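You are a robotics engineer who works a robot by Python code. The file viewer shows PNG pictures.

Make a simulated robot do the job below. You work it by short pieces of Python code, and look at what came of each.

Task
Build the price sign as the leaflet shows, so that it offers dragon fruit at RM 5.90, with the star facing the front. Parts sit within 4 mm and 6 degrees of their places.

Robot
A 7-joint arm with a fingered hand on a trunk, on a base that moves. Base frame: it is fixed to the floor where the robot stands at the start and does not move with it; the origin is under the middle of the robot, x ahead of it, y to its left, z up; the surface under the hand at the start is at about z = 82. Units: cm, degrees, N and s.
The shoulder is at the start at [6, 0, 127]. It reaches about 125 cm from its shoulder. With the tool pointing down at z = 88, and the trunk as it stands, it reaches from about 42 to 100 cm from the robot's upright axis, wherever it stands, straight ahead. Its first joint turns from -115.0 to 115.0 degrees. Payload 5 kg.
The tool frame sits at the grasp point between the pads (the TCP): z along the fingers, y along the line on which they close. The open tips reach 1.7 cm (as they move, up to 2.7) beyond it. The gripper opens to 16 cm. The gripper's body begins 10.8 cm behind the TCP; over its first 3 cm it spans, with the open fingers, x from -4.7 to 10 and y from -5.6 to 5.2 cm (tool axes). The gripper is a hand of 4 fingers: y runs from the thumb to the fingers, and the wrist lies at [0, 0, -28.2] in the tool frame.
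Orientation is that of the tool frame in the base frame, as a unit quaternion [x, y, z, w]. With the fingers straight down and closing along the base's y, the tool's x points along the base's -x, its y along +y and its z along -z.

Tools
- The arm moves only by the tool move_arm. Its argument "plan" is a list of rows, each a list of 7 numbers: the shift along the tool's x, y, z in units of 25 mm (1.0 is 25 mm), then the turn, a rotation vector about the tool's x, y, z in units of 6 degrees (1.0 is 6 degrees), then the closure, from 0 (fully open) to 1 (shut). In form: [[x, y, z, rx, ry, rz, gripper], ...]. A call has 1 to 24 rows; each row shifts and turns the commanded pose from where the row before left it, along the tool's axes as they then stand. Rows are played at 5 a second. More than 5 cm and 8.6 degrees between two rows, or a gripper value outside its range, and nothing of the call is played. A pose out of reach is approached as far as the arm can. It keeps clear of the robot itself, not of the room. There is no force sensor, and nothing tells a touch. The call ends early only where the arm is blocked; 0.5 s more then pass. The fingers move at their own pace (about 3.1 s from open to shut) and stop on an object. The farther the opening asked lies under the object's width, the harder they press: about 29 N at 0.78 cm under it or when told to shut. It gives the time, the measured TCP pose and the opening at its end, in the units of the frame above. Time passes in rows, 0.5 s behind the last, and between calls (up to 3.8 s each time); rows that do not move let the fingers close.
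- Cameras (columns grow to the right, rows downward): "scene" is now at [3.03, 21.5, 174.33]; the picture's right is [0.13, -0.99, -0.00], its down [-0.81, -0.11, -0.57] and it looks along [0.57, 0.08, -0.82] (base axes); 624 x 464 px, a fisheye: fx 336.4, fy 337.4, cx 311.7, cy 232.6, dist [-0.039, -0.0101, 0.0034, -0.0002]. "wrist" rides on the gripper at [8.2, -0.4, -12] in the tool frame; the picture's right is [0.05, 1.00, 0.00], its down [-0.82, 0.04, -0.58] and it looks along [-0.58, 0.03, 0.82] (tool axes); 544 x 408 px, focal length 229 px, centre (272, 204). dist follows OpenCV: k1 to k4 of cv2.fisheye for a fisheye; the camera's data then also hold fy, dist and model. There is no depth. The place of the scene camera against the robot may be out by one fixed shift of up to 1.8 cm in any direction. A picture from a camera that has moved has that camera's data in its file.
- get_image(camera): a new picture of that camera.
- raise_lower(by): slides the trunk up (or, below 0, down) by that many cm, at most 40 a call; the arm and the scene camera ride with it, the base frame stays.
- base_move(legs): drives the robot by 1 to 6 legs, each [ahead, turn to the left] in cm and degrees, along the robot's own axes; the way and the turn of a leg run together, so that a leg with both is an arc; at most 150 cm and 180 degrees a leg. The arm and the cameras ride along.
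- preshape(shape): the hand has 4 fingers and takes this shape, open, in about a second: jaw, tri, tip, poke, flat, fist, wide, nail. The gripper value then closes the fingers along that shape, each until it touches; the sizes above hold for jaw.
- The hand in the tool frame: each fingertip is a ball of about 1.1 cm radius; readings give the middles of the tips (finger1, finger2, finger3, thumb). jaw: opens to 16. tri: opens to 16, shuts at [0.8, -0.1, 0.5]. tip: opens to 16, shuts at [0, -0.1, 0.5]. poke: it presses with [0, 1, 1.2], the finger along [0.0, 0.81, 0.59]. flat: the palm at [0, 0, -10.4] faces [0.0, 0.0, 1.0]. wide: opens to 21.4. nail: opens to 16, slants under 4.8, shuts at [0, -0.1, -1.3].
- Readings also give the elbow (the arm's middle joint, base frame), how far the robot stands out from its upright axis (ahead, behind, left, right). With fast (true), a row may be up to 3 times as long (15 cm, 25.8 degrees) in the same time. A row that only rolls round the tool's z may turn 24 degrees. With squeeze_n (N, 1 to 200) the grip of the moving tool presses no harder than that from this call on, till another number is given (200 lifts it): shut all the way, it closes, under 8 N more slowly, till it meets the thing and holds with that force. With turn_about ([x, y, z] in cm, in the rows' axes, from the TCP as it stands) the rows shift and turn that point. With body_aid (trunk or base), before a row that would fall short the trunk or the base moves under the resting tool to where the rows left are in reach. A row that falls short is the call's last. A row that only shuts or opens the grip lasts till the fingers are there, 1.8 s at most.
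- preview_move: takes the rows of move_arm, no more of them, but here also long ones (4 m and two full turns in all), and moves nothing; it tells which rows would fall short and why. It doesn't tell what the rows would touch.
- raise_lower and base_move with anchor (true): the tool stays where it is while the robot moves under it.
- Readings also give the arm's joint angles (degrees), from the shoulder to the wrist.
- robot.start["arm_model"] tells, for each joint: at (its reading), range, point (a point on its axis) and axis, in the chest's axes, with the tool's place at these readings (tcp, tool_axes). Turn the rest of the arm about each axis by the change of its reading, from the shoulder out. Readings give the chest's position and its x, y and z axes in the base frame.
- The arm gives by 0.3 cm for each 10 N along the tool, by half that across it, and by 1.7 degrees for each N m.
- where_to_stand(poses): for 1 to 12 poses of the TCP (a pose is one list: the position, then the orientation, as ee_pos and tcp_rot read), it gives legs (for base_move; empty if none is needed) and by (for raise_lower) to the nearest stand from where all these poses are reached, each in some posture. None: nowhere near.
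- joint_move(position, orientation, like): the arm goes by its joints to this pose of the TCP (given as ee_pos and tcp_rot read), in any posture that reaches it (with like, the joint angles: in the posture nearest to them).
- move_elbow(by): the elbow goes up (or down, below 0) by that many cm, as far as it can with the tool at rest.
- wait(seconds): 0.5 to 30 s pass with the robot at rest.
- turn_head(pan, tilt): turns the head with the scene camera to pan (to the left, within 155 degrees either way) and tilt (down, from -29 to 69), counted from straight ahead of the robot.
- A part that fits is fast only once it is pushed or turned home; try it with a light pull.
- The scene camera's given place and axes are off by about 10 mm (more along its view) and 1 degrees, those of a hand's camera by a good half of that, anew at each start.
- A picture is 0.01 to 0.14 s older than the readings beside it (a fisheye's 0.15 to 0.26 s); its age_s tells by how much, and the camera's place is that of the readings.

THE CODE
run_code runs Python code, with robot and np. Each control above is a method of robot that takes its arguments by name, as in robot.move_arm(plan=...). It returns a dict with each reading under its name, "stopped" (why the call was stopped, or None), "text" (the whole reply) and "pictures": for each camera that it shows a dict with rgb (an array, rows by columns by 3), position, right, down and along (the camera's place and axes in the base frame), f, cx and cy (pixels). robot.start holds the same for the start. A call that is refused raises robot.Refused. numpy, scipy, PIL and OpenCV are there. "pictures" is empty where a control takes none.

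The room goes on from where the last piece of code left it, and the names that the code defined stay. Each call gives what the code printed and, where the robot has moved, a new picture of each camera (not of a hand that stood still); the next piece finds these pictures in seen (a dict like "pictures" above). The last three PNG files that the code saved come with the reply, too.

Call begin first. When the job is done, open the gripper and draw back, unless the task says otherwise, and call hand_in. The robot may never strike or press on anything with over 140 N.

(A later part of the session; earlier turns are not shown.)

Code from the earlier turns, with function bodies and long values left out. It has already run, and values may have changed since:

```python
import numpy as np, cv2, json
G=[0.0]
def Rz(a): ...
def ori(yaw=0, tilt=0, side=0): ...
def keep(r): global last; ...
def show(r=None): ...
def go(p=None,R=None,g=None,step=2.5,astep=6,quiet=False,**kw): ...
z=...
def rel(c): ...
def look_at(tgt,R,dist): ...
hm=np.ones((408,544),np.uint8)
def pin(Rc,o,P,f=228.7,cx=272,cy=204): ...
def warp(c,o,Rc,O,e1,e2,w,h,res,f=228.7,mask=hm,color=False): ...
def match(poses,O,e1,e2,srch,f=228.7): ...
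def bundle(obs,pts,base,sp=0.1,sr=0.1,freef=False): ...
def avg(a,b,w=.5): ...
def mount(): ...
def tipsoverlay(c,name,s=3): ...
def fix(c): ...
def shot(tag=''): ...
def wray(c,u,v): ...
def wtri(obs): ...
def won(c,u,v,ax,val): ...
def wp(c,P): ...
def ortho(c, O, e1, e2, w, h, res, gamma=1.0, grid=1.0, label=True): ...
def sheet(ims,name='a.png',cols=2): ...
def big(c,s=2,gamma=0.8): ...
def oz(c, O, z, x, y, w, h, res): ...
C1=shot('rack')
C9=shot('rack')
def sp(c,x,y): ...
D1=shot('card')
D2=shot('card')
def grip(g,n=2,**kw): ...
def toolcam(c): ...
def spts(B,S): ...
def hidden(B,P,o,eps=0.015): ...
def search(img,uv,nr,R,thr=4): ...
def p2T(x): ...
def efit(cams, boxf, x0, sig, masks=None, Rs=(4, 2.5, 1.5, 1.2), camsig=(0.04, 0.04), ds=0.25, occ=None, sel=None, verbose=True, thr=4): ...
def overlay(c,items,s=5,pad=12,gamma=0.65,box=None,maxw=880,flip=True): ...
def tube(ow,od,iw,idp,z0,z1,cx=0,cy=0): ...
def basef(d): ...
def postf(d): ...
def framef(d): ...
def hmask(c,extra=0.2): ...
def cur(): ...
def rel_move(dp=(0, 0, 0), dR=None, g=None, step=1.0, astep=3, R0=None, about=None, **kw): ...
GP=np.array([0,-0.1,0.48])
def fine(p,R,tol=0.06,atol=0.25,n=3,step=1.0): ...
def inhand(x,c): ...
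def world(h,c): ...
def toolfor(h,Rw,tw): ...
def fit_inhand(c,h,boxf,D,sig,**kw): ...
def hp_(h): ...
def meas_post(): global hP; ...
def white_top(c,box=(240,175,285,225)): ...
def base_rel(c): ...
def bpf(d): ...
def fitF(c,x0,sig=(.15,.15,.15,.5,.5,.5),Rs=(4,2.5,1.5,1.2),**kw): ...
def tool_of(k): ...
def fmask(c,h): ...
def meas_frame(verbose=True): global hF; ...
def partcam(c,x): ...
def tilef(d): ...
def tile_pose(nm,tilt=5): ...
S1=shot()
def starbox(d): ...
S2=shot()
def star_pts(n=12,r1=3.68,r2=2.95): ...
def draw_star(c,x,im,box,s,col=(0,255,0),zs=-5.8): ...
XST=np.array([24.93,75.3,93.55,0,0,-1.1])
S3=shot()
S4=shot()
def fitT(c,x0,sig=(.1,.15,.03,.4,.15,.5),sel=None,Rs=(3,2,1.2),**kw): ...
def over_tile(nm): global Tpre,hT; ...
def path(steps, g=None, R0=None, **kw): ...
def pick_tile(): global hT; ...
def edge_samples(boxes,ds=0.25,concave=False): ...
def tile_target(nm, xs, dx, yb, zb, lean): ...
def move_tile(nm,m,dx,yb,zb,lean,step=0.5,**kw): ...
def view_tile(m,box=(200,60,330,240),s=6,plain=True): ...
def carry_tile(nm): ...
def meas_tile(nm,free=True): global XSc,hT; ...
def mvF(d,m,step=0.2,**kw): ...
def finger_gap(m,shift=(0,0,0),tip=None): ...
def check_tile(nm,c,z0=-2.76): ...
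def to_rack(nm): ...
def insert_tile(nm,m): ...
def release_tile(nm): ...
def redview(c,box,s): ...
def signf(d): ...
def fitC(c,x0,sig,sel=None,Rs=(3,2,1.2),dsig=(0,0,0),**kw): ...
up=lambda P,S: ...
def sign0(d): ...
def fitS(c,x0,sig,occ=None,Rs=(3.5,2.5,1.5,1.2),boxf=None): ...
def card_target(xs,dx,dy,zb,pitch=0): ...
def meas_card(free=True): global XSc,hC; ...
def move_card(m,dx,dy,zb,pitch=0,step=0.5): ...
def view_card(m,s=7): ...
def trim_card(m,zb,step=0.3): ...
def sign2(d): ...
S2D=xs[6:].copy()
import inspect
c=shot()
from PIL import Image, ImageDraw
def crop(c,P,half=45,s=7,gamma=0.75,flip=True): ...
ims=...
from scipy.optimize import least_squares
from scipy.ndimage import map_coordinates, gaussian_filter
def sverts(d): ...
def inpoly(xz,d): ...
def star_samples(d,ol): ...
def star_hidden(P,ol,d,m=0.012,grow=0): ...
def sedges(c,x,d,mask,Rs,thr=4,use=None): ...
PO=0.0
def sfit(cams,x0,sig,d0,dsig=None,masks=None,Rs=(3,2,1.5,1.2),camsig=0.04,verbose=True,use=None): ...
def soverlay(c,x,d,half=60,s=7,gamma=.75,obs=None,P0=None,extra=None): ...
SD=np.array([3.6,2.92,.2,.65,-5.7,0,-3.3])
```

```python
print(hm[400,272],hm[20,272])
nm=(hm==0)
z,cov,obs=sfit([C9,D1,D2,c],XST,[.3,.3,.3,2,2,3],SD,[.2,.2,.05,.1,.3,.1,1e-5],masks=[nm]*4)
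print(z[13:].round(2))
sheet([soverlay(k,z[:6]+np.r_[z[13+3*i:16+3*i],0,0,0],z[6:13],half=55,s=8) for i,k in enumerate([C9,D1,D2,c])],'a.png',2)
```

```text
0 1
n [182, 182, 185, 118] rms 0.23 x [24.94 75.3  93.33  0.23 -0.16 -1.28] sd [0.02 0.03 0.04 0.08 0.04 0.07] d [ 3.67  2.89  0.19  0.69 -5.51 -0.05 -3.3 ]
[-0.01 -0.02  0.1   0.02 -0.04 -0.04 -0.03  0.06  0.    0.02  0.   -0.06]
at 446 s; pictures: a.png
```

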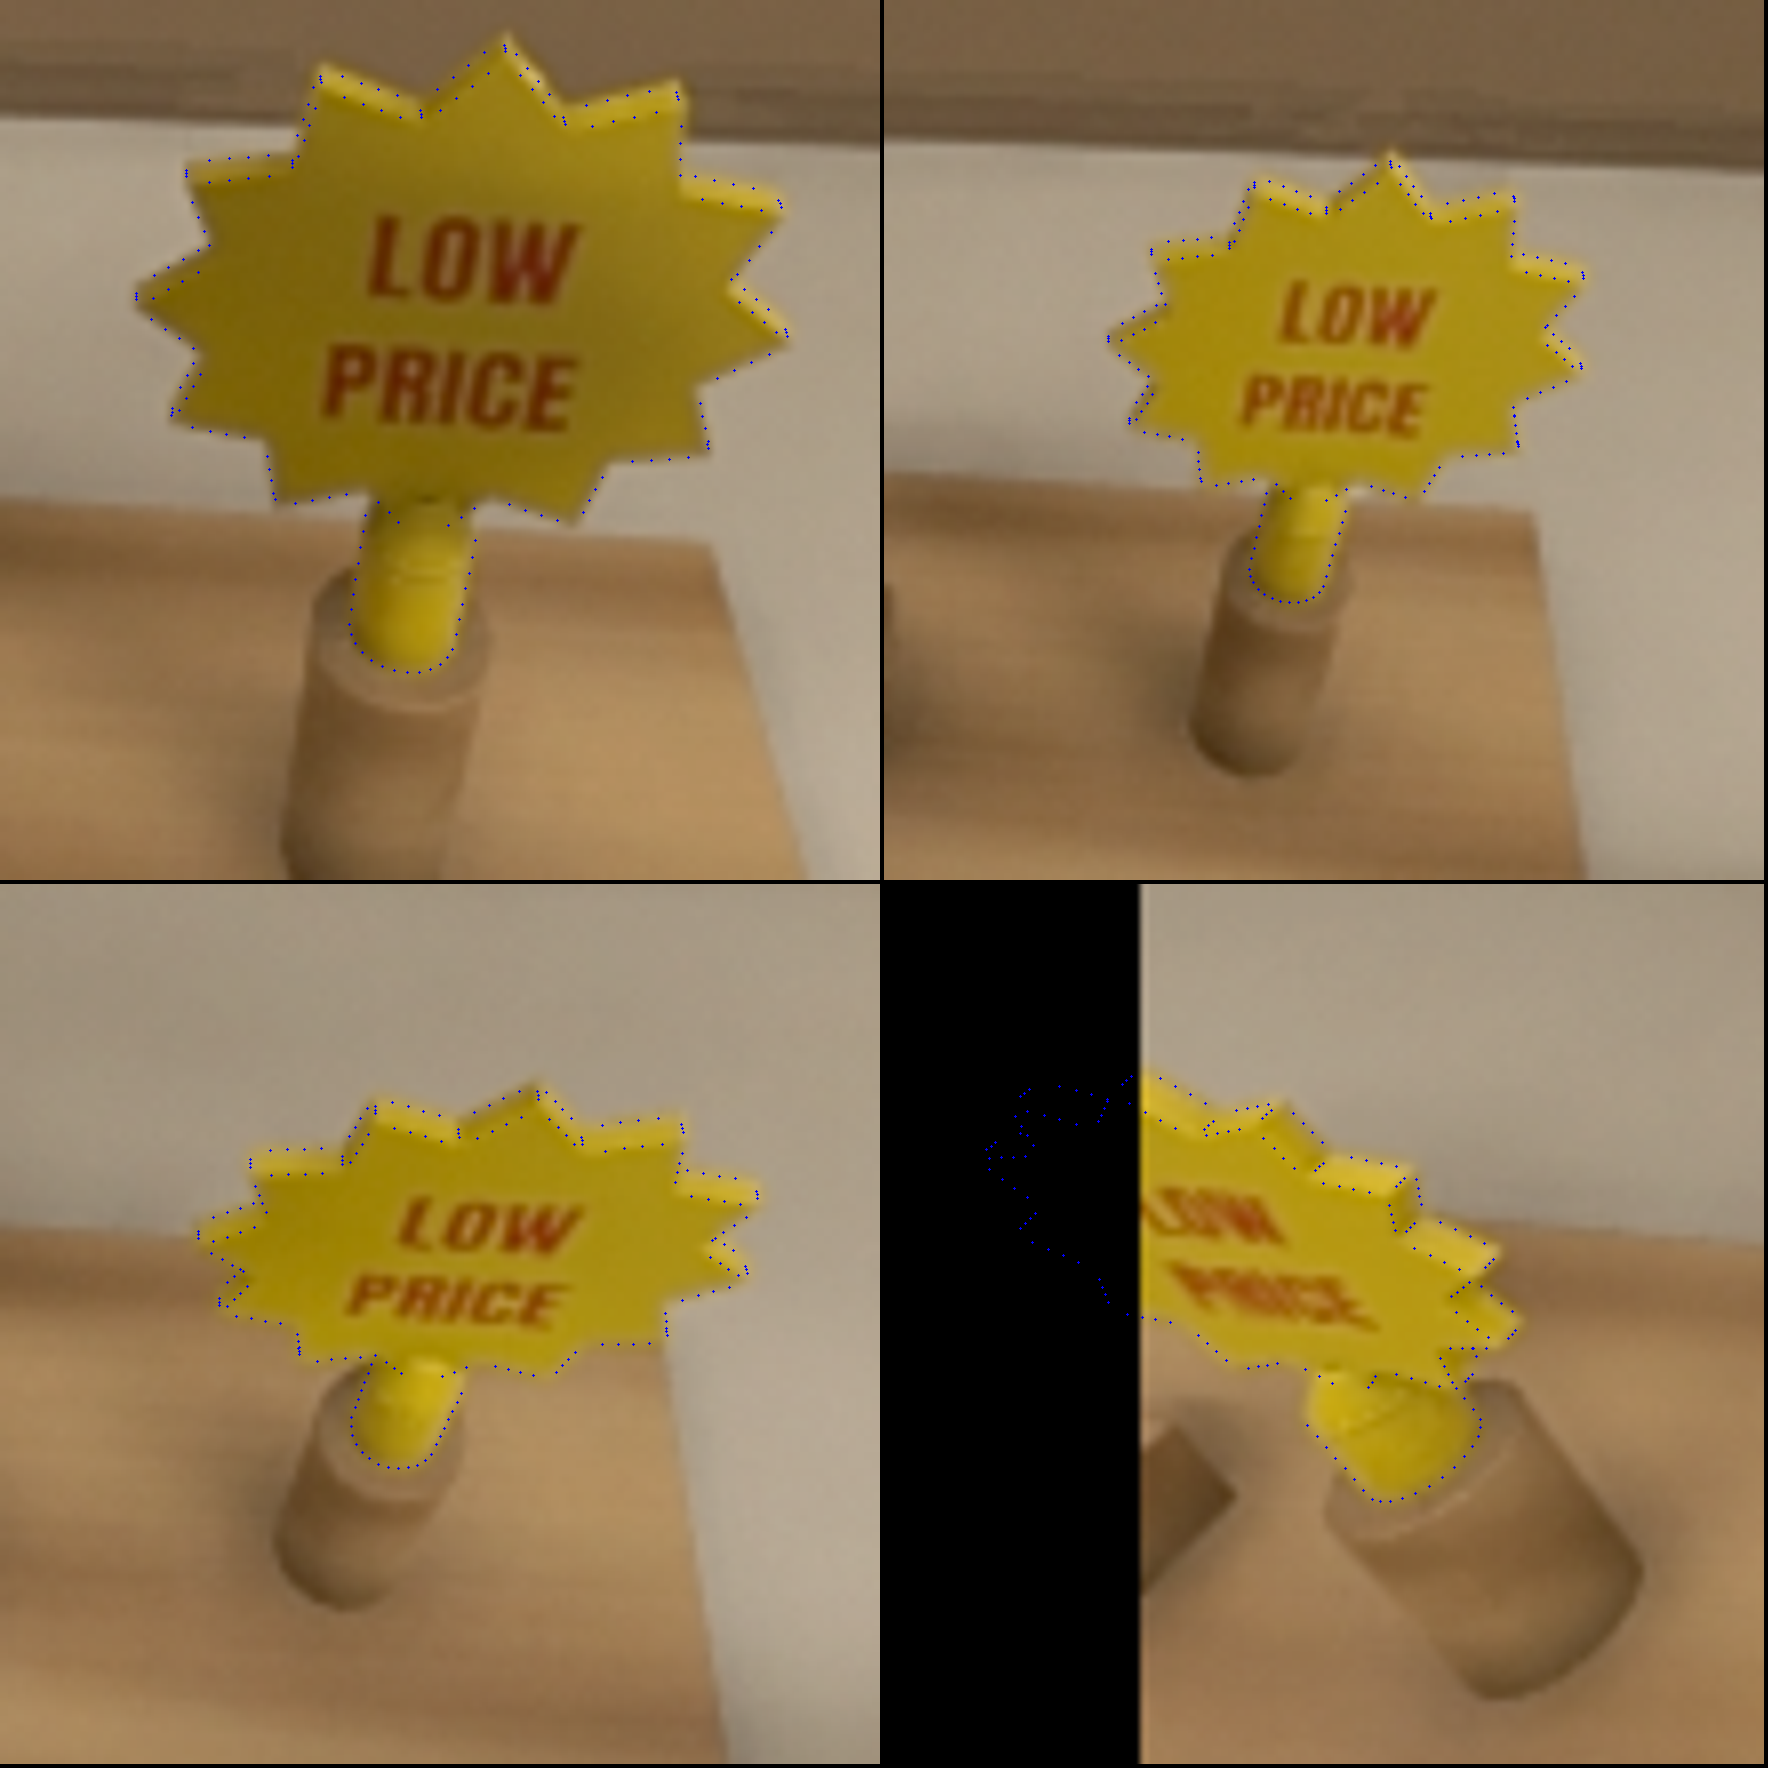

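```python
cams=[C9,D1,D2,C1,S1,S2,S3]
ms=[nm]*4+[hmask(k,-.1)==0 for k in (S1,S2,S3)]
for PO in (0.0,0.5):
    z,cov,obs=sfit(cams,[24.94,75.3,93.38,0.2,-0.1,-1.2],[.3,.3,.3,2,2,3],[3.68,2.9,.2,.69,-5.5,0,-3.3],[.2,.2,.05,.1,.3,.1,1e-5],masks=ms,camsig=0.06)
    print(PO,z[13:].reshape(-1,3).round(2).tolist())
PO=0.0
z,cov,obs=sfit(cams,[24.94,75.3,93.38,0.2,-0.1,-1.2],[.3,.3,.3,2,2,3],[3.68,2.9,.2,.69,-5.5,0,-3.3],[.2,.2,.05,.1,.3,.1,1e-5],masks=ms,camsig=0.06)
sheet([soverlay(cams[i],z[:6]+np.r_[z[13+3*i:16+3*i],0,0,0],z[6:13],half=h,s=s) for i,h,s in [(3,44,10),(4,55,8),(5,55,8),(6,73,6)]],'a.png',2)
```

```text
n [178, 181, 185, 154, 150, 146, 147] rms 0.24 x [24.95 75.33 93.4   0.14 -0.13 -1.1 ] sd [0.03 0.03 0.05 0.04 0.04 0.04] d [ 3.68  2.89  0.2   0.68 -5.62 -0.01 -3.3 ]
0.0 [[-0.01, -0.03, 0.02], [0.03, -0.02, -0.14], [-0.02, 0.05, -0.09], [-0.03, -0.1, 0.09], [-0.06, 0.01, 0.05], [0.09, 0.03, -0.06], [0.01, 0.07, 0.13]]
n [179, 183, 186, 153, 151, 146, 141] rms 0.24 x [24.92 75.36 93.44  0.24 -0.1  -1.06] sd [0.03 0.03 0.05 0.04 0.04 0.04] d [ 3.68  2.89  0.2   0.68 -5.62 -0.   -3.3 ]
0.5 [[-0.04, -0.06, 0.03], [-0.02, -0.02, -0.14], [-0.06, 0.04, -0.09], [-0.06, -0.1, 0.09], [-0.01, 0.03, 0.06], [0.14, 0.04, -0.06], [0.05, 0.07, 0.11]]
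n [178, 181, 185, 154, 150, 146, 147] rms 0.24 x [24.95 75.33 93.4   0.14 -0.13 -1.1 ] sd [0.03 0.03 0.05 0.04 0.04 0.04] d [ 3.68  2.89  0.2   0.68 -5.62 -0.01 -3.3 ]
at 446 s; pictures: a.png
```

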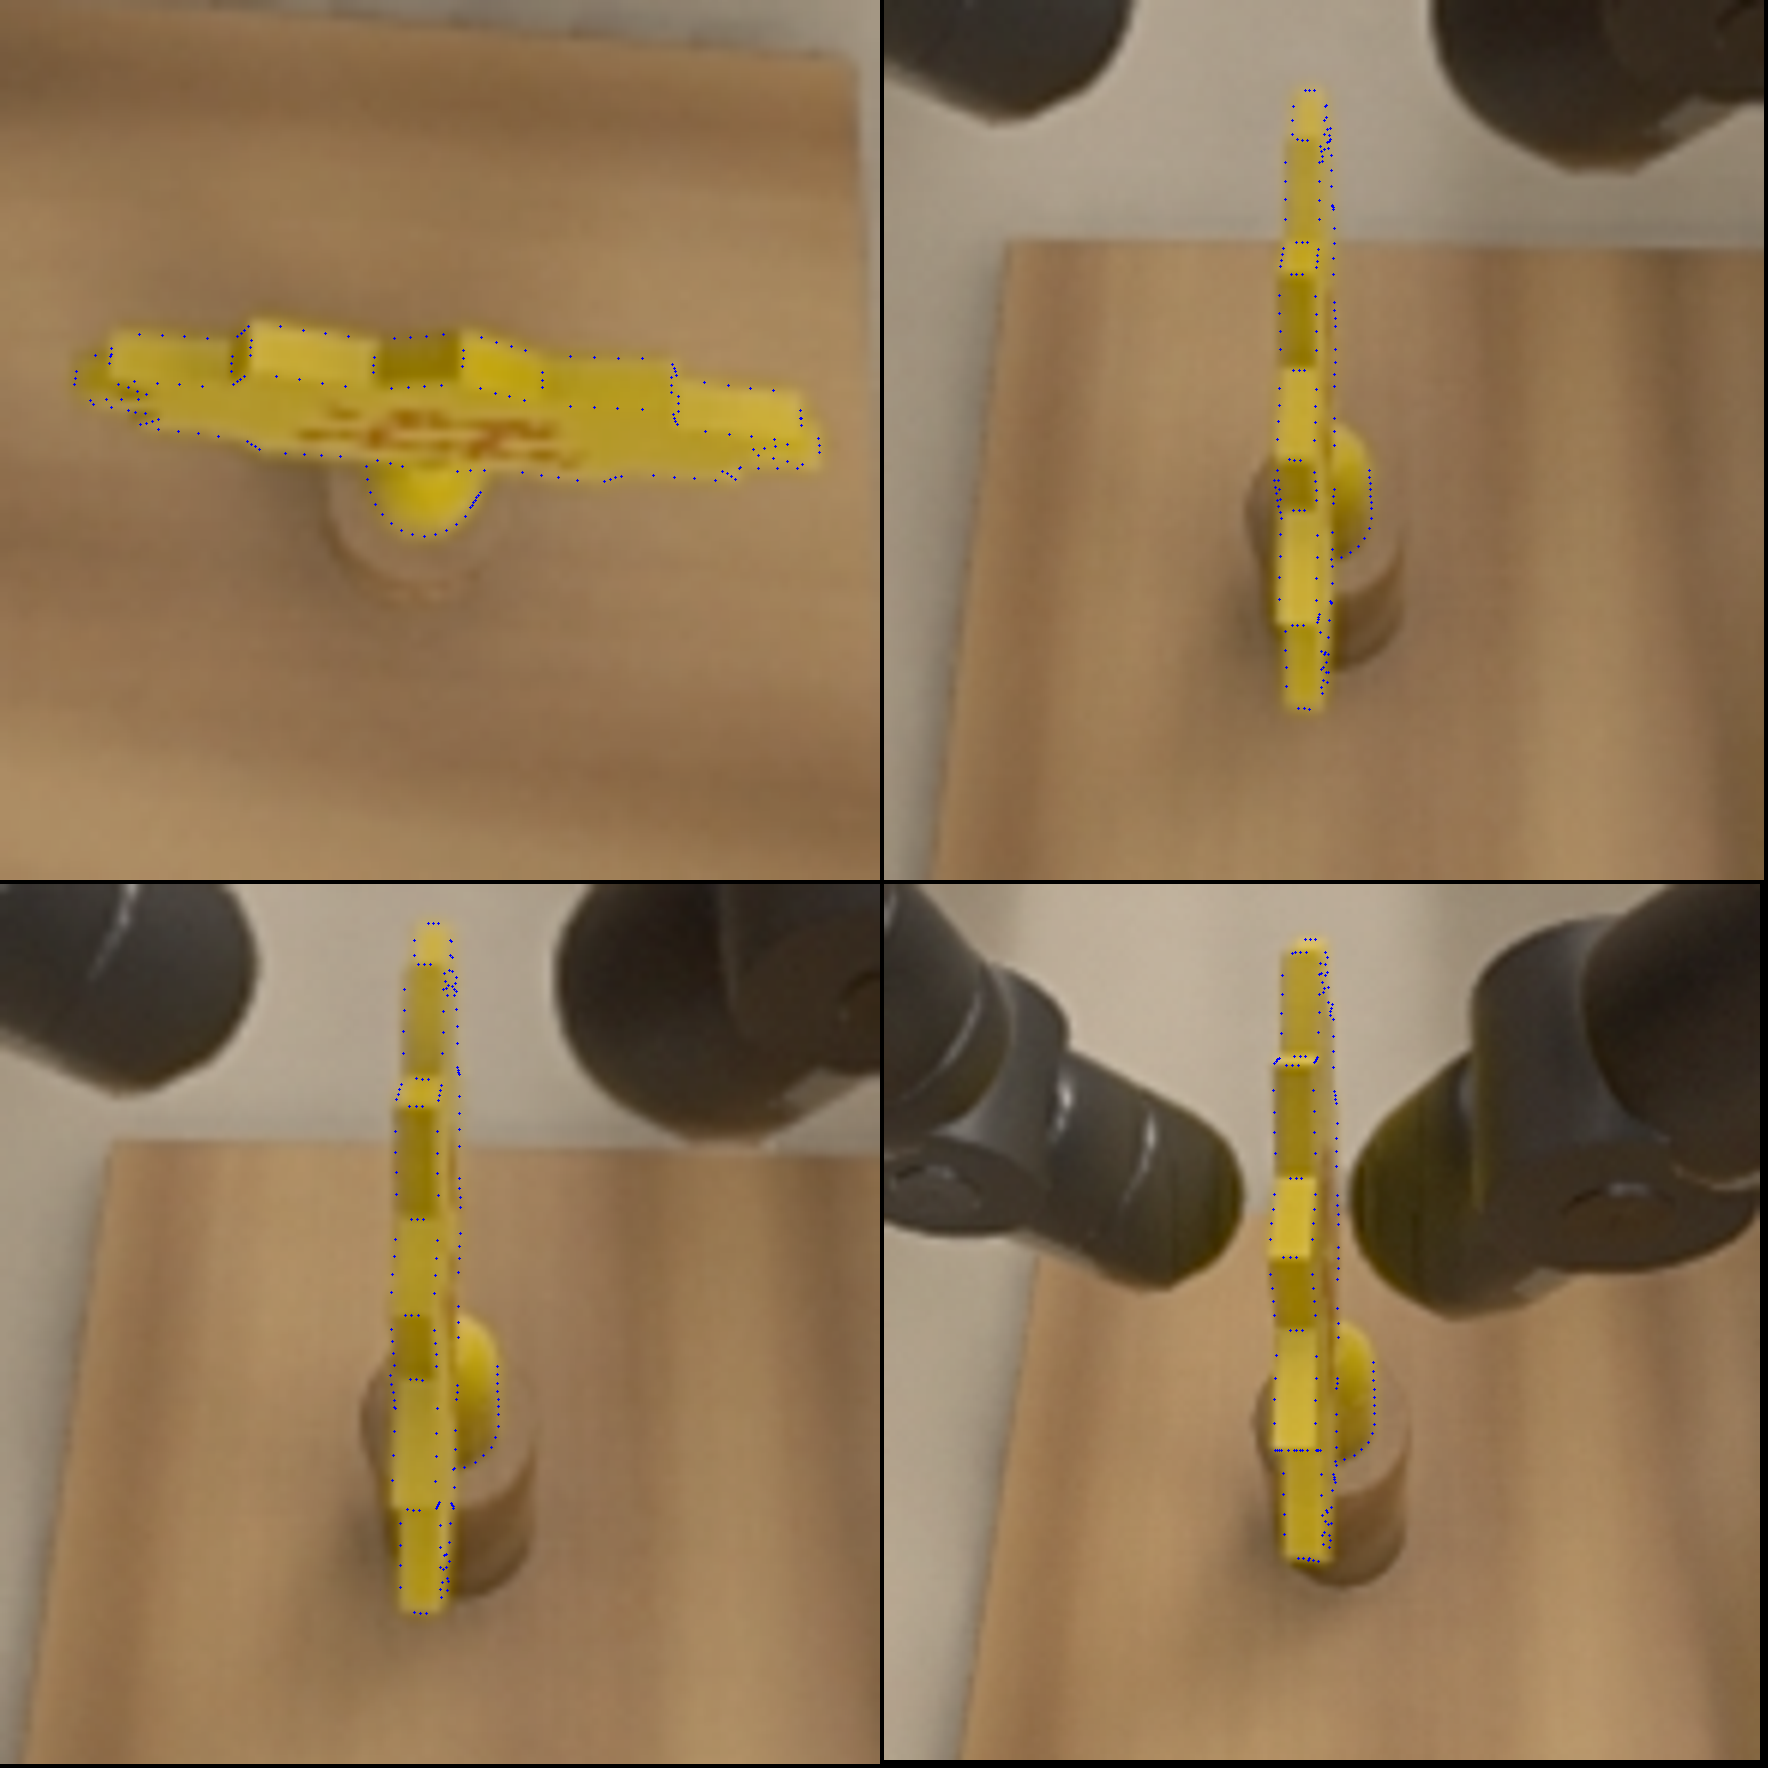

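```python
SD=np.array([3.68,2.89,.2,.68,-5.62,0,-3.3]);XST=np.array([24.95,75.33,93.42,0.1,-0.1,-1.1])
def foot(x): R,t=p2T(x); return t+R@[0,0,SD[4]]
for k in (S1,S2,S3,S4):
    z,cov,obs=sfit([k],XST,[.3,.3,.3,3,3,3],SD,masks=[hmask(k,-.1)==0]);print('  foot',foot(z[:6]).round(2))
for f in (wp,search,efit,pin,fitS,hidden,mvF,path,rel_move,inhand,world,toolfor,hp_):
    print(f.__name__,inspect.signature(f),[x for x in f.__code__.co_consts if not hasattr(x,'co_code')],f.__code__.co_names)
print(sign2(S2D))
```

```text
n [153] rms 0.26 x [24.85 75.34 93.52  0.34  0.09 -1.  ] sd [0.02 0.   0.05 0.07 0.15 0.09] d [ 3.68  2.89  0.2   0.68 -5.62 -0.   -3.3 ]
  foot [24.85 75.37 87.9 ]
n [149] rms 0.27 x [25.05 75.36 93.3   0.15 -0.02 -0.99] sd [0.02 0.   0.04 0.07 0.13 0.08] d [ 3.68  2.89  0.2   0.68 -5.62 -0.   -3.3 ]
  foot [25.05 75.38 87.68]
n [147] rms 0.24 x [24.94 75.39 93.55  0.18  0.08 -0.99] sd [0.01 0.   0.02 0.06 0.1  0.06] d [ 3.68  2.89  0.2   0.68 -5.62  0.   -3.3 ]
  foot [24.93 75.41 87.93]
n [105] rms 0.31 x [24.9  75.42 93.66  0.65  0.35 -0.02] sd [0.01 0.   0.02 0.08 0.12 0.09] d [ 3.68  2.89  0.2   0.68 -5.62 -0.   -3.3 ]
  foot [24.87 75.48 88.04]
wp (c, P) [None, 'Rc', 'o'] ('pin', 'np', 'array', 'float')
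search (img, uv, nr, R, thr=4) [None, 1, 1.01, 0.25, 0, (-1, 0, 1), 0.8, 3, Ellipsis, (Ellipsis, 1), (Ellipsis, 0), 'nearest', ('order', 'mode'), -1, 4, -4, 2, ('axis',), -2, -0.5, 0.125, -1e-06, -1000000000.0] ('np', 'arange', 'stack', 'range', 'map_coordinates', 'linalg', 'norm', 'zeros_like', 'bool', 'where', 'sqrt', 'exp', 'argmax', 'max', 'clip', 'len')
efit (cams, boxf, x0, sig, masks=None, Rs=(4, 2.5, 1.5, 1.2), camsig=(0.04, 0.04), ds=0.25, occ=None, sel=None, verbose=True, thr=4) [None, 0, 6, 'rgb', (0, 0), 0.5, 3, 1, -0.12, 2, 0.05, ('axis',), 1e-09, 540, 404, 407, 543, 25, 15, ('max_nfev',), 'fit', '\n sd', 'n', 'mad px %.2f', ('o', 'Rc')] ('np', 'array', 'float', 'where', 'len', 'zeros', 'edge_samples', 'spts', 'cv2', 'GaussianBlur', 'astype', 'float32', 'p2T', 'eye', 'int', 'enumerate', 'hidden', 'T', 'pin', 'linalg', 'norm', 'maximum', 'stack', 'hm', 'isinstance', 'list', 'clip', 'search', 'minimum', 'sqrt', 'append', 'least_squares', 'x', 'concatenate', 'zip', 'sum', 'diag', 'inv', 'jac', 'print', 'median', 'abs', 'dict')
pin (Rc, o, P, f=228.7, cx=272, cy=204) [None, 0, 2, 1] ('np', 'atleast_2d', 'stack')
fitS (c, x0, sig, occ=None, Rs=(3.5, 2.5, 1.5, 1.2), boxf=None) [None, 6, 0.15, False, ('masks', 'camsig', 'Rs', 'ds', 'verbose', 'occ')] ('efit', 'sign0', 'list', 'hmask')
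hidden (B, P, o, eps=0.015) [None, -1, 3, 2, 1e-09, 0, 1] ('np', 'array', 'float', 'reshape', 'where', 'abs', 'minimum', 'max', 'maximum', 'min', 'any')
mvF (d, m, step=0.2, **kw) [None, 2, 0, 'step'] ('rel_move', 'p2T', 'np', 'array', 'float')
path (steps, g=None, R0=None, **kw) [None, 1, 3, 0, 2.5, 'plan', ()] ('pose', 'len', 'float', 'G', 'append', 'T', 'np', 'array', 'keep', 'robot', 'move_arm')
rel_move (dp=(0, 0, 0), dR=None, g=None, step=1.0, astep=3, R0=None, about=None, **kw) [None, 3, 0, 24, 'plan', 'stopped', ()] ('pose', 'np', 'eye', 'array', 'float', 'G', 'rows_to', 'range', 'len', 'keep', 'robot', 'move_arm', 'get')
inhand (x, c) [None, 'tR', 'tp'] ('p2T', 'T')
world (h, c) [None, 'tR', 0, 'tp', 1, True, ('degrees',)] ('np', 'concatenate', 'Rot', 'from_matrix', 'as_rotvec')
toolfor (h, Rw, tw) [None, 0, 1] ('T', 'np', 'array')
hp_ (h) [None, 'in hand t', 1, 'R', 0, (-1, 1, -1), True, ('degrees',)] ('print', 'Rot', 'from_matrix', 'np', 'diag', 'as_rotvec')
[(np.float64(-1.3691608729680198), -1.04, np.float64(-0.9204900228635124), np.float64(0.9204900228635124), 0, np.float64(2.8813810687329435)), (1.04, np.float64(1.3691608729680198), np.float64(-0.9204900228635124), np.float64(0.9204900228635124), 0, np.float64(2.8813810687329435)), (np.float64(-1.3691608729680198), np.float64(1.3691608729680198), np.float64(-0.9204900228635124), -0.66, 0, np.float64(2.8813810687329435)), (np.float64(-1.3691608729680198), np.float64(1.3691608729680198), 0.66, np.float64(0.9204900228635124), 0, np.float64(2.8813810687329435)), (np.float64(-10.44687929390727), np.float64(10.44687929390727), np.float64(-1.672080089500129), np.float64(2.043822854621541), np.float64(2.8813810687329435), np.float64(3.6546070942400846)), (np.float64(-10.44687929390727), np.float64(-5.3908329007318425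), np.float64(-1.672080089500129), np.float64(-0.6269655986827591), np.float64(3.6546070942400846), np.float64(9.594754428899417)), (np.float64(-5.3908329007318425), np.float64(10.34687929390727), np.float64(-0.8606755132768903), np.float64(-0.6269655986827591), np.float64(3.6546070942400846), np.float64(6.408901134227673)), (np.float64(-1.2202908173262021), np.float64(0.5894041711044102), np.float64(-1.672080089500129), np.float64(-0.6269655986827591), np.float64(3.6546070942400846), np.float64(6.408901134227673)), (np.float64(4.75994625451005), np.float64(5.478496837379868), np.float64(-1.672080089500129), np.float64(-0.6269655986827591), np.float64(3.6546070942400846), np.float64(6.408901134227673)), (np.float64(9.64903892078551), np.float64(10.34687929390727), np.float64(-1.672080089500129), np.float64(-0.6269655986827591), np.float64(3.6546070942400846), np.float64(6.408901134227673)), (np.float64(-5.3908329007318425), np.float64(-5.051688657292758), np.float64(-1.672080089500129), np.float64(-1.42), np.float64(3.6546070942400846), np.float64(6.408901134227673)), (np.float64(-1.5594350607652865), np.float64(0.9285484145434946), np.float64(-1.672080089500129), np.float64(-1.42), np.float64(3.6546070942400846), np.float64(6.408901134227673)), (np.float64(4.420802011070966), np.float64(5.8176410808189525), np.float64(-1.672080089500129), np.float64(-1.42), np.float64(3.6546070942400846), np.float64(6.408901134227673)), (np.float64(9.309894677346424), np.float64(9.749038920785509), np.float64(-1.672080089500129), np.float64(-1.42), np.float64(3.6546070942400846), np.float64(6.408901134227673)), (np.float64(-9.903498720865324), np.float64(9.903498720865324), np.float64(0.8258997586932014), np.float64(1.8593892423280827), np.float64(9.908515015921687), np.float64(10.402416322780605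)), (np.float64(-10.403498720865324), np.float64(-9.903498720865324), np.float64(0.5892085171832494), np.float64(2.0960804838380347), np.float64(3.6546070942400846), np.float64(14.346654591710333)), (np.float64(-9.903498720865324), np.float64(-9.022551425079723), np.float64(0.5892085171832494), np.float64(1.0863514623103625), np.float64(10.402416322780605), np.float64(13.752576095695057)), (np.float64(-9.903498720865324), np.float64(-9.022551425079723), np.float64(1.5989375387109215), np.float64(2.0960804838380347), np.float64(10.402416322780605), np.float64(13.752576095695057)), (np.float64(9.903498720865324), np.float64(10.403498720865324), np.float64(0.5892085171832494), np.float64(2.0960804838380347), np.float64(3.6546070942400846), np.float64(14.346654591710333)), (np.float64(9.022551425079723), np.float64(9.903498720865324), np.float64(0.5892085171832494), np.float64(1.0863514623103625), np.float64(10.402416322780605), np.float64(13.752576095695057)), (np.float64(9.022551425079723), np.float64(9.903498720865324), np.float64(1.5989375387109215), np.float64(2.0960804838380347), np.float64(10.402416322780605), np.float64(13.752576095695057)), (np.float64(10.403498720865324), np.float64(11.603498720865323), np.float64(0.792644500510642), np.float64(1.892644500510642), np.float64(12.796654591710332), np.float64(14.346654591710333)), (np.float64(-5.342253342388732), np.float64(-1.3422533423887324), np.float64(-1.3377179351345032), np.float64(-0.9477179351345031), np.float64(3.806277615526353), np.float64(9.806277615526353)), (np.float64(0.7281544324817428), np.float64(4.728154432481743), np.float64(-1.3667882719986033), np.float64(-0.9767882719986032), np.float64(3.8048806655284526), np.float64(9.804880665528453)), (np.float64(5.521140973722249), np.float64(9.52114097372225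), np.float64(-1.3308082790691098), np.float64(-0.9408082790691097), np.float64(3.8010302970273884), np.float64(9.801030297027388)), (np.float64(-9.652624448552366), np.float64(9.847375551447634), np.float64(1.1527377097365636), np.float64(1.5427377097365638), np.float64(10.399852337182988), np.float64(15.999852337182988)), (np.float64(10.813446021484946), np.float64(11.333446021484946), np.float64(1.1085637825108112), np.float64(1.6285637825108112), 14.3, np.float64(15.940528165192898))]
at 446 s; pictures: none, as the robot has not moved
```

```python
go([56,71,122],ori(0,15))
go([27,72,120],ori(-45,8))
RS=Rz(-1.1)@ori(-90,6.5)
go([25,75,112],RS)
r=robot.preshape(shape='tip');keep(r);G[0]=0
grip(0.75,2)
c=shot();show()
print(c['tips'])
sheet([big(c,2.5)],'a.png',1)
```

```text
t 446.9 tcp [ 55.89  70.86 121.75] z [-0.    0.26 -0.97] y [-1. -0.  0.] w 15.99 j [60.1, 45.3, 56.9, 101.5, -49.1, 44.1, -73.2] elbow [ 62.85  23.29 170.34]
   err [-0.11 -0.14 -0.25] [-0.01 -0.13 -0.21]
t 449.8 tcp [ 27.09  72.12 120.06] z [ 0.    0.14 -0.99] y [-0.71  0.7   0.1 ] w 15.99 j [26.7, 40.6, 44.1, 100.9, -40.7, 46.6, -8.9] elbow [ 45.72  34.09 172.92]
   err [0.09 0.12 0.06] [0.01 0.13 0.18]
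t 451.8 tcp [ 25.    74.98 112.09] z [ 0.    0.11 -0.99] y [0.02 0.99 0.11] w 15.99 j [14.6, 45.7, 29.8, 95.7, -34.0, 41.0, 32.5] elbow [ 39.94  39.01 169.03]
   err [-0.   -0.02  0.09] [ 0.14  0.02 -0.21]
w 4.09 [[3.05, 11.8, -0.92], [0.03, 3.05, 0.56], [-2.94, 12.45, -1.5], [-0.03, -3.21, 0.36]]
t 456.0 tcp [ 25.01  74.93 112.11] z [ 0.    0.11 -0.99] y [0.01 0.99 0.11] w 4.09 j [14.6, 45.7, 29.8, 95.8, -34.1, 41.0, 32.4] elbow [ 39.94  39.01 169.03]
[[3.05, 11.8, -0.92], [0.03, 3.05, 0.56], [-2.94, 12.45, -1.5], [-0.03, -3.21, 0.36]]
at 456 s; pictures: scene, wrist, a.png
```

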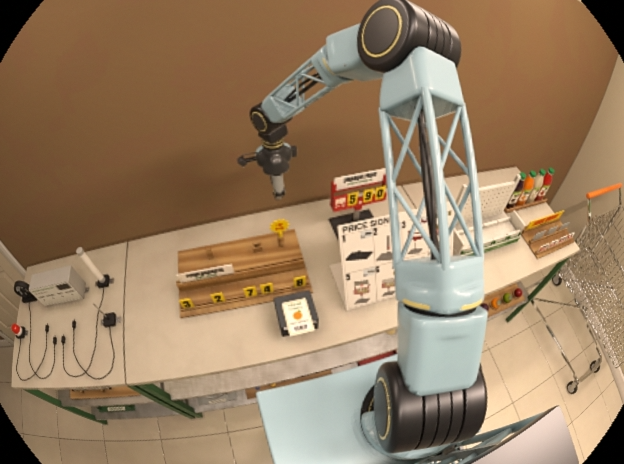

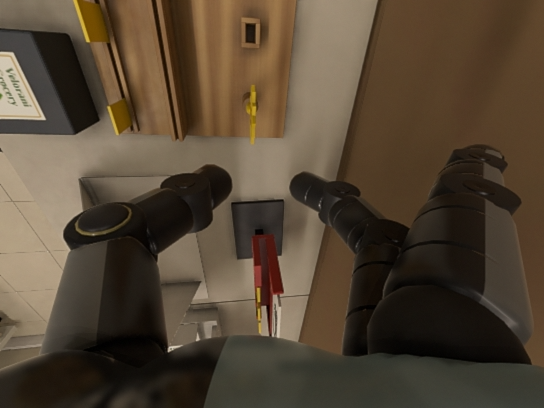

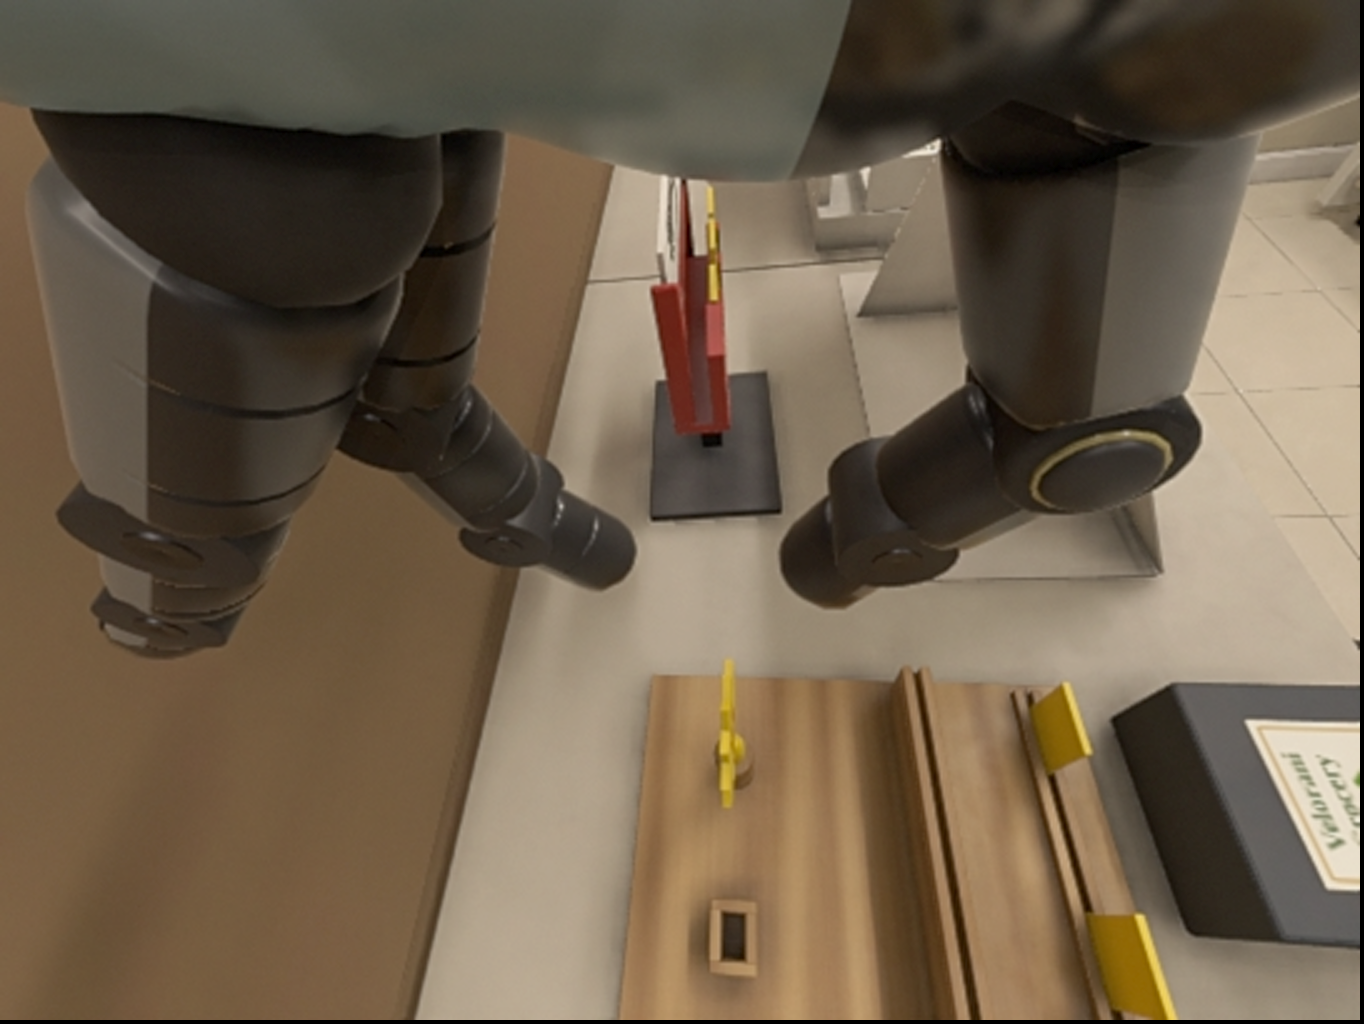

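```python
def smask(c): return hmask(c,-.1)==0
def fst(c,x0,sig=[.3,.3,.3,3,3,3],Rs=(3,2,1.5,1.2),mask=None,use=None,v=True):
    z,cov,obs=sfit([c],x0,sig,SD,masks=[smask(c) if mask is None else mask],Rs=Rs,use=use,verbose=False)
    if v: print('star',z[:6].round(2),'foot',foot(z[:6]).round(2),'n',len(obs[0]),'kinds',np.bincount([b[3] for b in obs[0]],minlength=6))
    return z[:6]
GZ=0.4
tgt=XST[:3]+[0,0,GZ]-RS@GP
go(tgt+[0,0,6],RS,quiet=True)
c=shot();x=fst(c,XST)
tgt=x[:3]+[0,0,GZ]-RS@GP
go(tgt,RS,g=0.85,step=1.0)
c=shot();x=fst(c,x)
h=inhand(x,c);hp_(h);print(c['tips'])
sheet([big(c,1.6),soverlay(c,x,SD,half=80,s=5)],'a.png',2)
```

```text
star [24.9  75.28 93.41  0.19  0.14 -1.23] foot [24.89 75.3  87.79] n 144 kinds [71 30 18  9  9  7]
t 459.2 tcp [24.99 75.6  94.33] z [ 0.01  0.12 -0.99] y [0.02 0.99 0.12] w 2.25 j [8.4, 60.0, 20.6, 92.4, -40.9, 28.4, 38.5] elbow [ 37.71  46.28 158.7 ]
   err [0.09 0.28 0.03] [-0.22  0.21  0.11]
star [24.9  75.32 93.45  0.09  0.16 -1.12] foot [24.88 75.33 87.83] n 149 kinds [78 24 21 12  7  7]
in hand t [ 0.16 -0.3   0.85] R [ 6.59  0.32 -0.06]
[[3.0, 12.45, -1.4], [-0.04, 2.24, 0.62], [-3.02, 12.27, -1.22], [0.06, -2.44, 0.41]]
at 459 s; pictures: scene, wrist, a.png
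```

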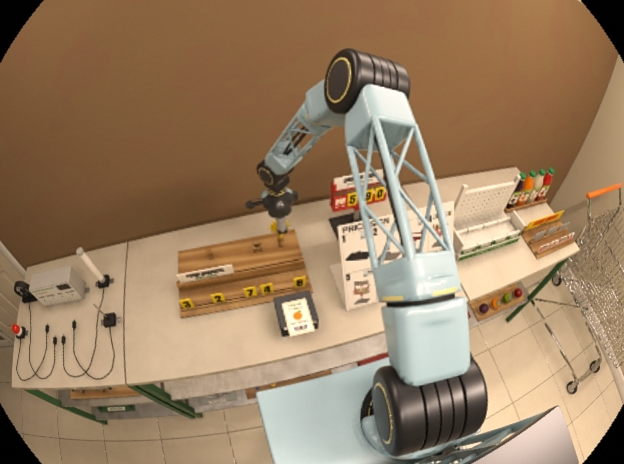

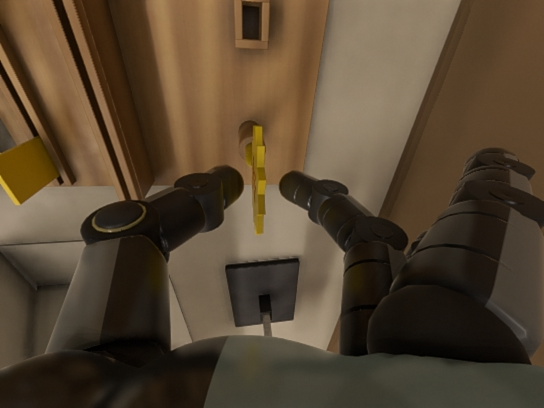

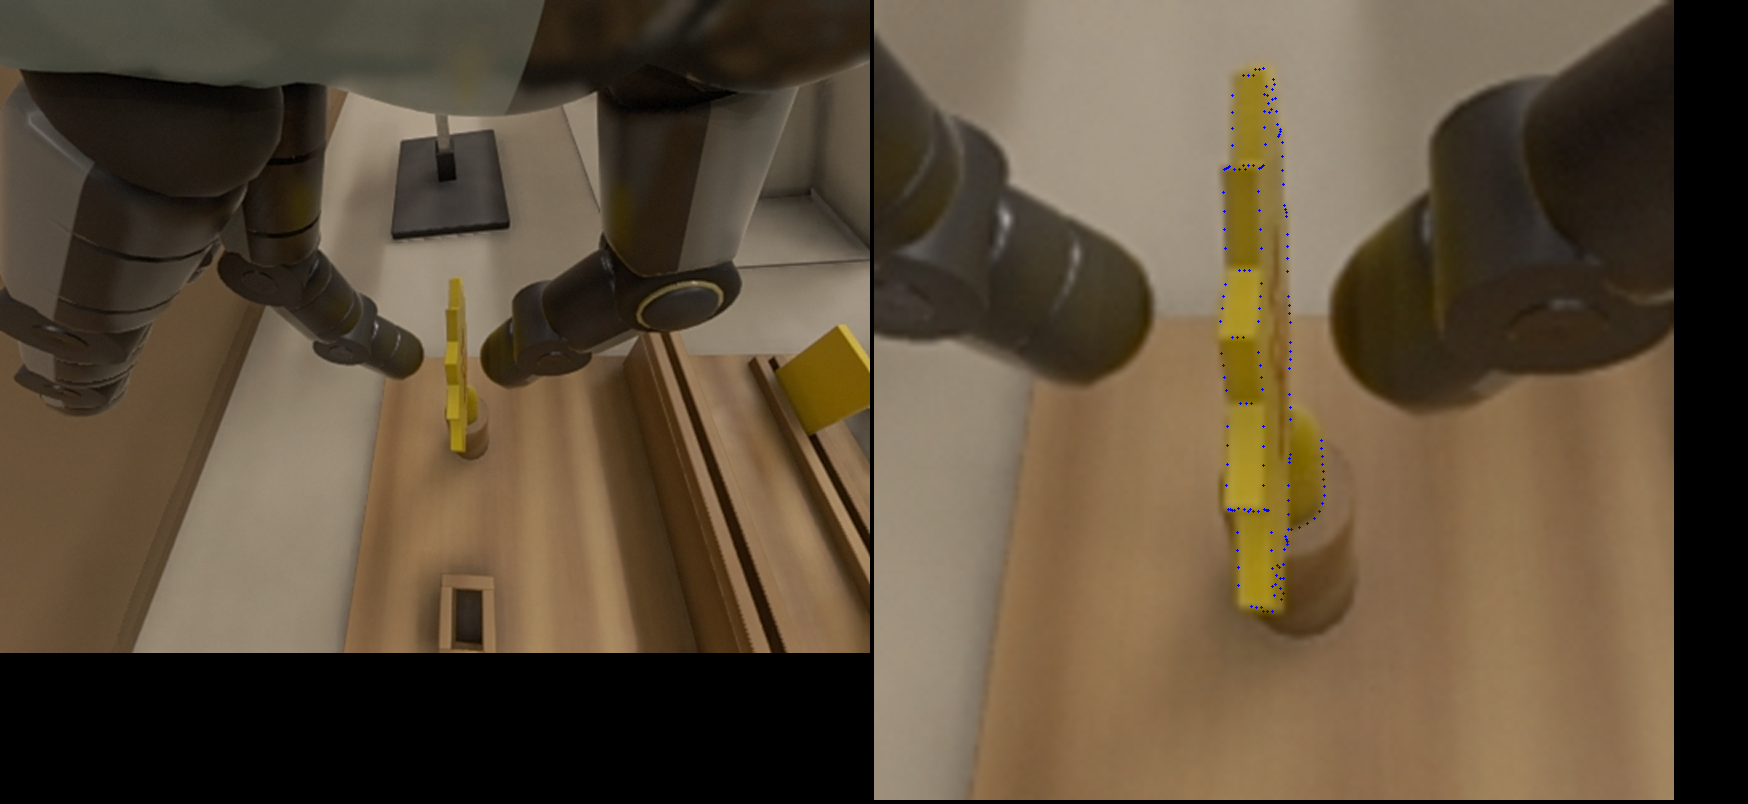

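```python
rel_move(c['tR']@np.array([0.16,-0.18,0]),g=0.93)
c=shot();x=fst(c,x);h=inhand(x,c);hp_(h)
d=np.array([h[1][0],h[1][1]+0.12,0])
if np.abs(d).max()>0.1:
    rel_move(c['tR']@d);c=shot();x=fst(c,x);h=inhand(x,c);hp_(h)
G0=c;xg0=x.copy()
grip(1.0,3,squeeze_n=200)
c=shot();x=fst(c,x,mask=hmask(c,-.25)==0);h=inhand(x,c);hp_(h);print(c['tips'])
G1=c
sheet([soverlay(G0,xg0,SD,half=80,s=5),soverlay(c,x,SD,half=80,s=5)],'a.png',2)
```

```text
star [25.05 75.45 93.45  0.26  0.18 -1.03] foot [25.04 75.47 87.83] n 128 kinds [67 23 18  6  7  7]
in hand t [-0.05  0.1   0.81] R [ 6.49  0.41 -0.13]
star [25.02 75.42 93.42 -0.34  0.55 -0.97] foot [24.96 75.38 87.8 ] n 134 kinds [68 23 18 11  7  7]
in hand t [-0.04 -0.13  0.81] R [ 7.04  0.72 -0.21]
w 0.6 [[3.02, 9.66, 0.27], [-0.09, 0.88, 0.33], [-3.01, 9.79, 0.34], [0.02, -1.15, 0.23]]
star [25.02 75.39 93.51  0.31  0.56 -0.99] foot [24.97 75.42 87.89] n 134 kinds [71 20 18 11  7  7]
in hand t [-0.03 -0.12  0.7 ] R [ 6.38  0.74 -0.18]
[[3.02, 9.66, 0.27], [-0.09, 0.88, 0.33], [-3.01, 9.79, 0.34], [0.02, -1.15, 0.23]]
at 462 s; pictures: scene, wrist, a.png
```

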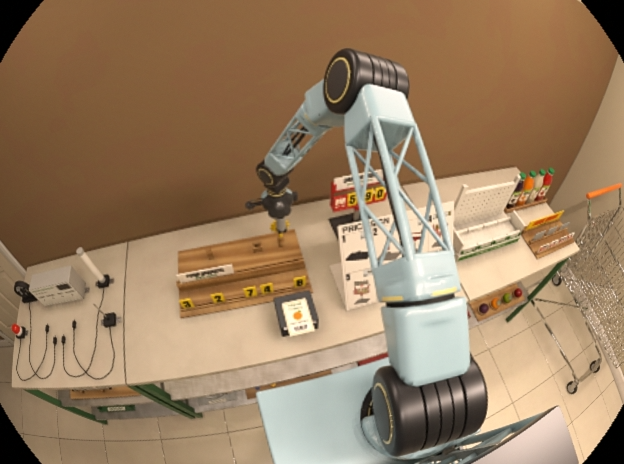

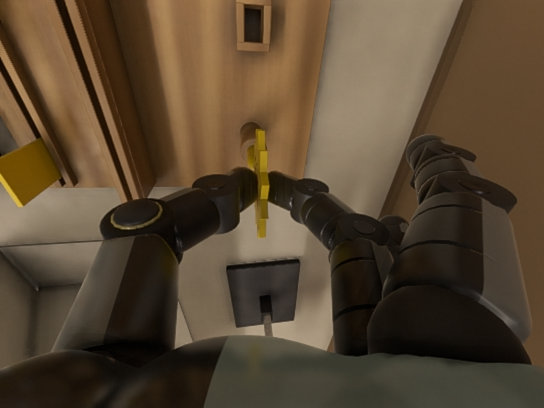

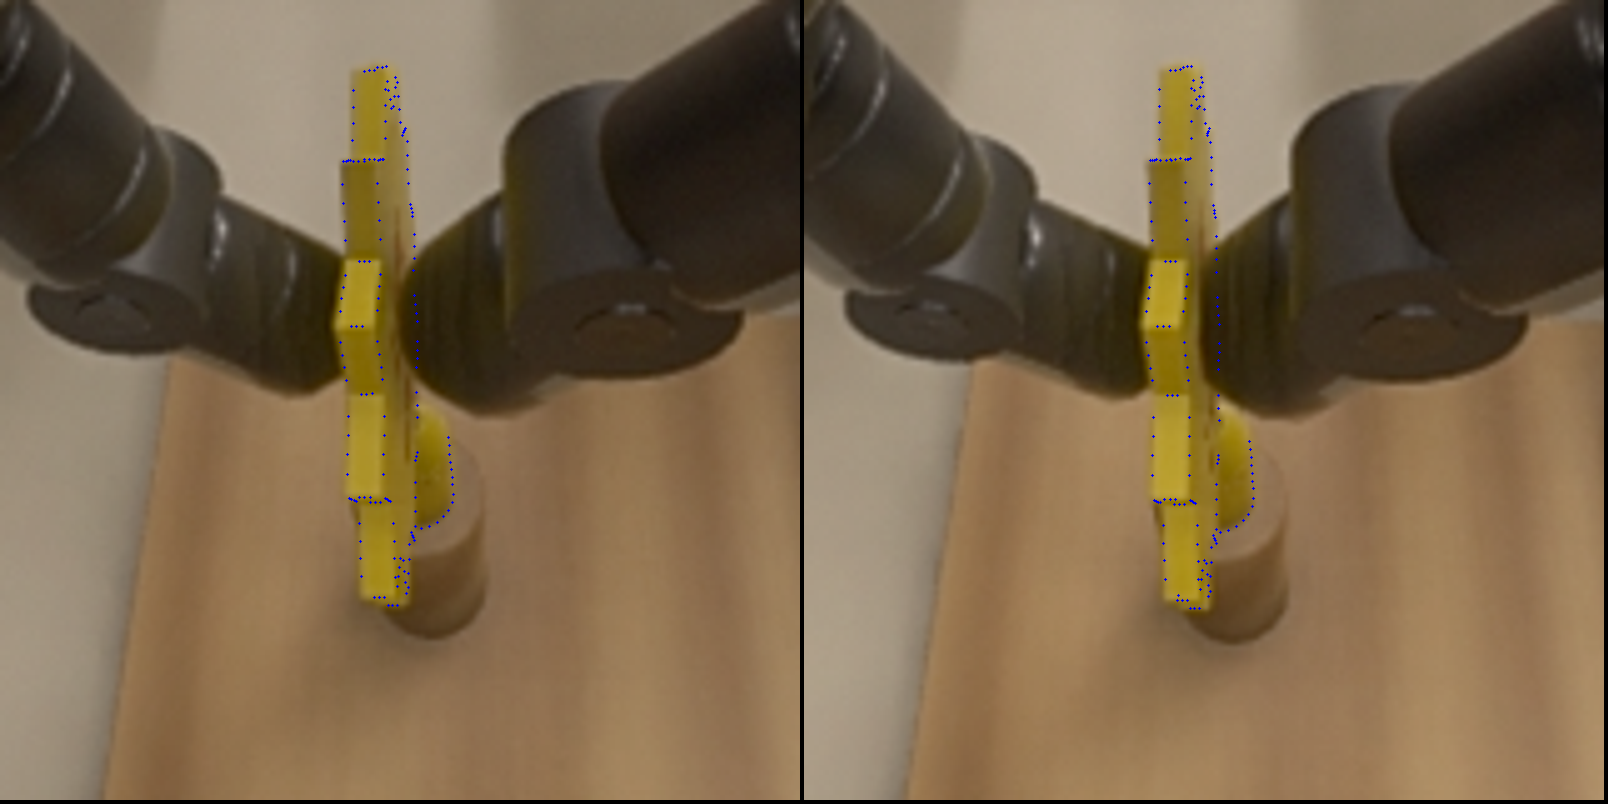

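```python
def meas(h,v=True,Rs=(3,2,1.5,1.2),sig=[.2,.2,.3,2,3,2]):
    c=shot();x=fst(c,world(h,c),sig=sig,mask=hmask(c,-.25)==0,v=v,Rs=Rs);h2=inhand(x,c)
    if v: hp_(h2);print('  foot in tool',(h2[1]+h2[0]@[0,0,SD[4]]).round(2),'tcp',c['tp'].round(2))
    return c,x,h2
path([(0,0,.2)]*3)
c1,x1,h=meas(h)
ok=x1[2]-x[2]>0.35
ims=[soverlay(c1,x1,SD,half=80,s=5)]
if ok:
    path([(0,0,.3)]*6)
    c2,x2,h=meas(h);ims.append(soverlay(c2,x2,SD,half=80,s=5))
sheet(ims,'a.png',2)
```

```text
star [24.98 75.33 94.27  0.29  0.28 -0.94] foot [24.96 75.35 88.65] n 132 kinds [69 20 18 11  7  7]
in hand t [-0.04 -0.12  0.71] R [ 6.43  0.51 -0.22]
  foot in tool [ 0.01 -0.75  6.29] tcp [24.94 75.36 94.98]
star [24.99 75.44 95.96  0.58  0.49 -0.97] foot [24.94 75.49 90.34] n 130 kinds [67 20 18 11  7  7]
in hand t [-0.03 -0.11  0.71] R [ 6.18  0.77 -0.18]
  foot in tool [ 0.04 -0.72  6.3 ] tcp [24.95 75.47 96.68]
at 464 s; pictures: scene, wrist, a.png
```

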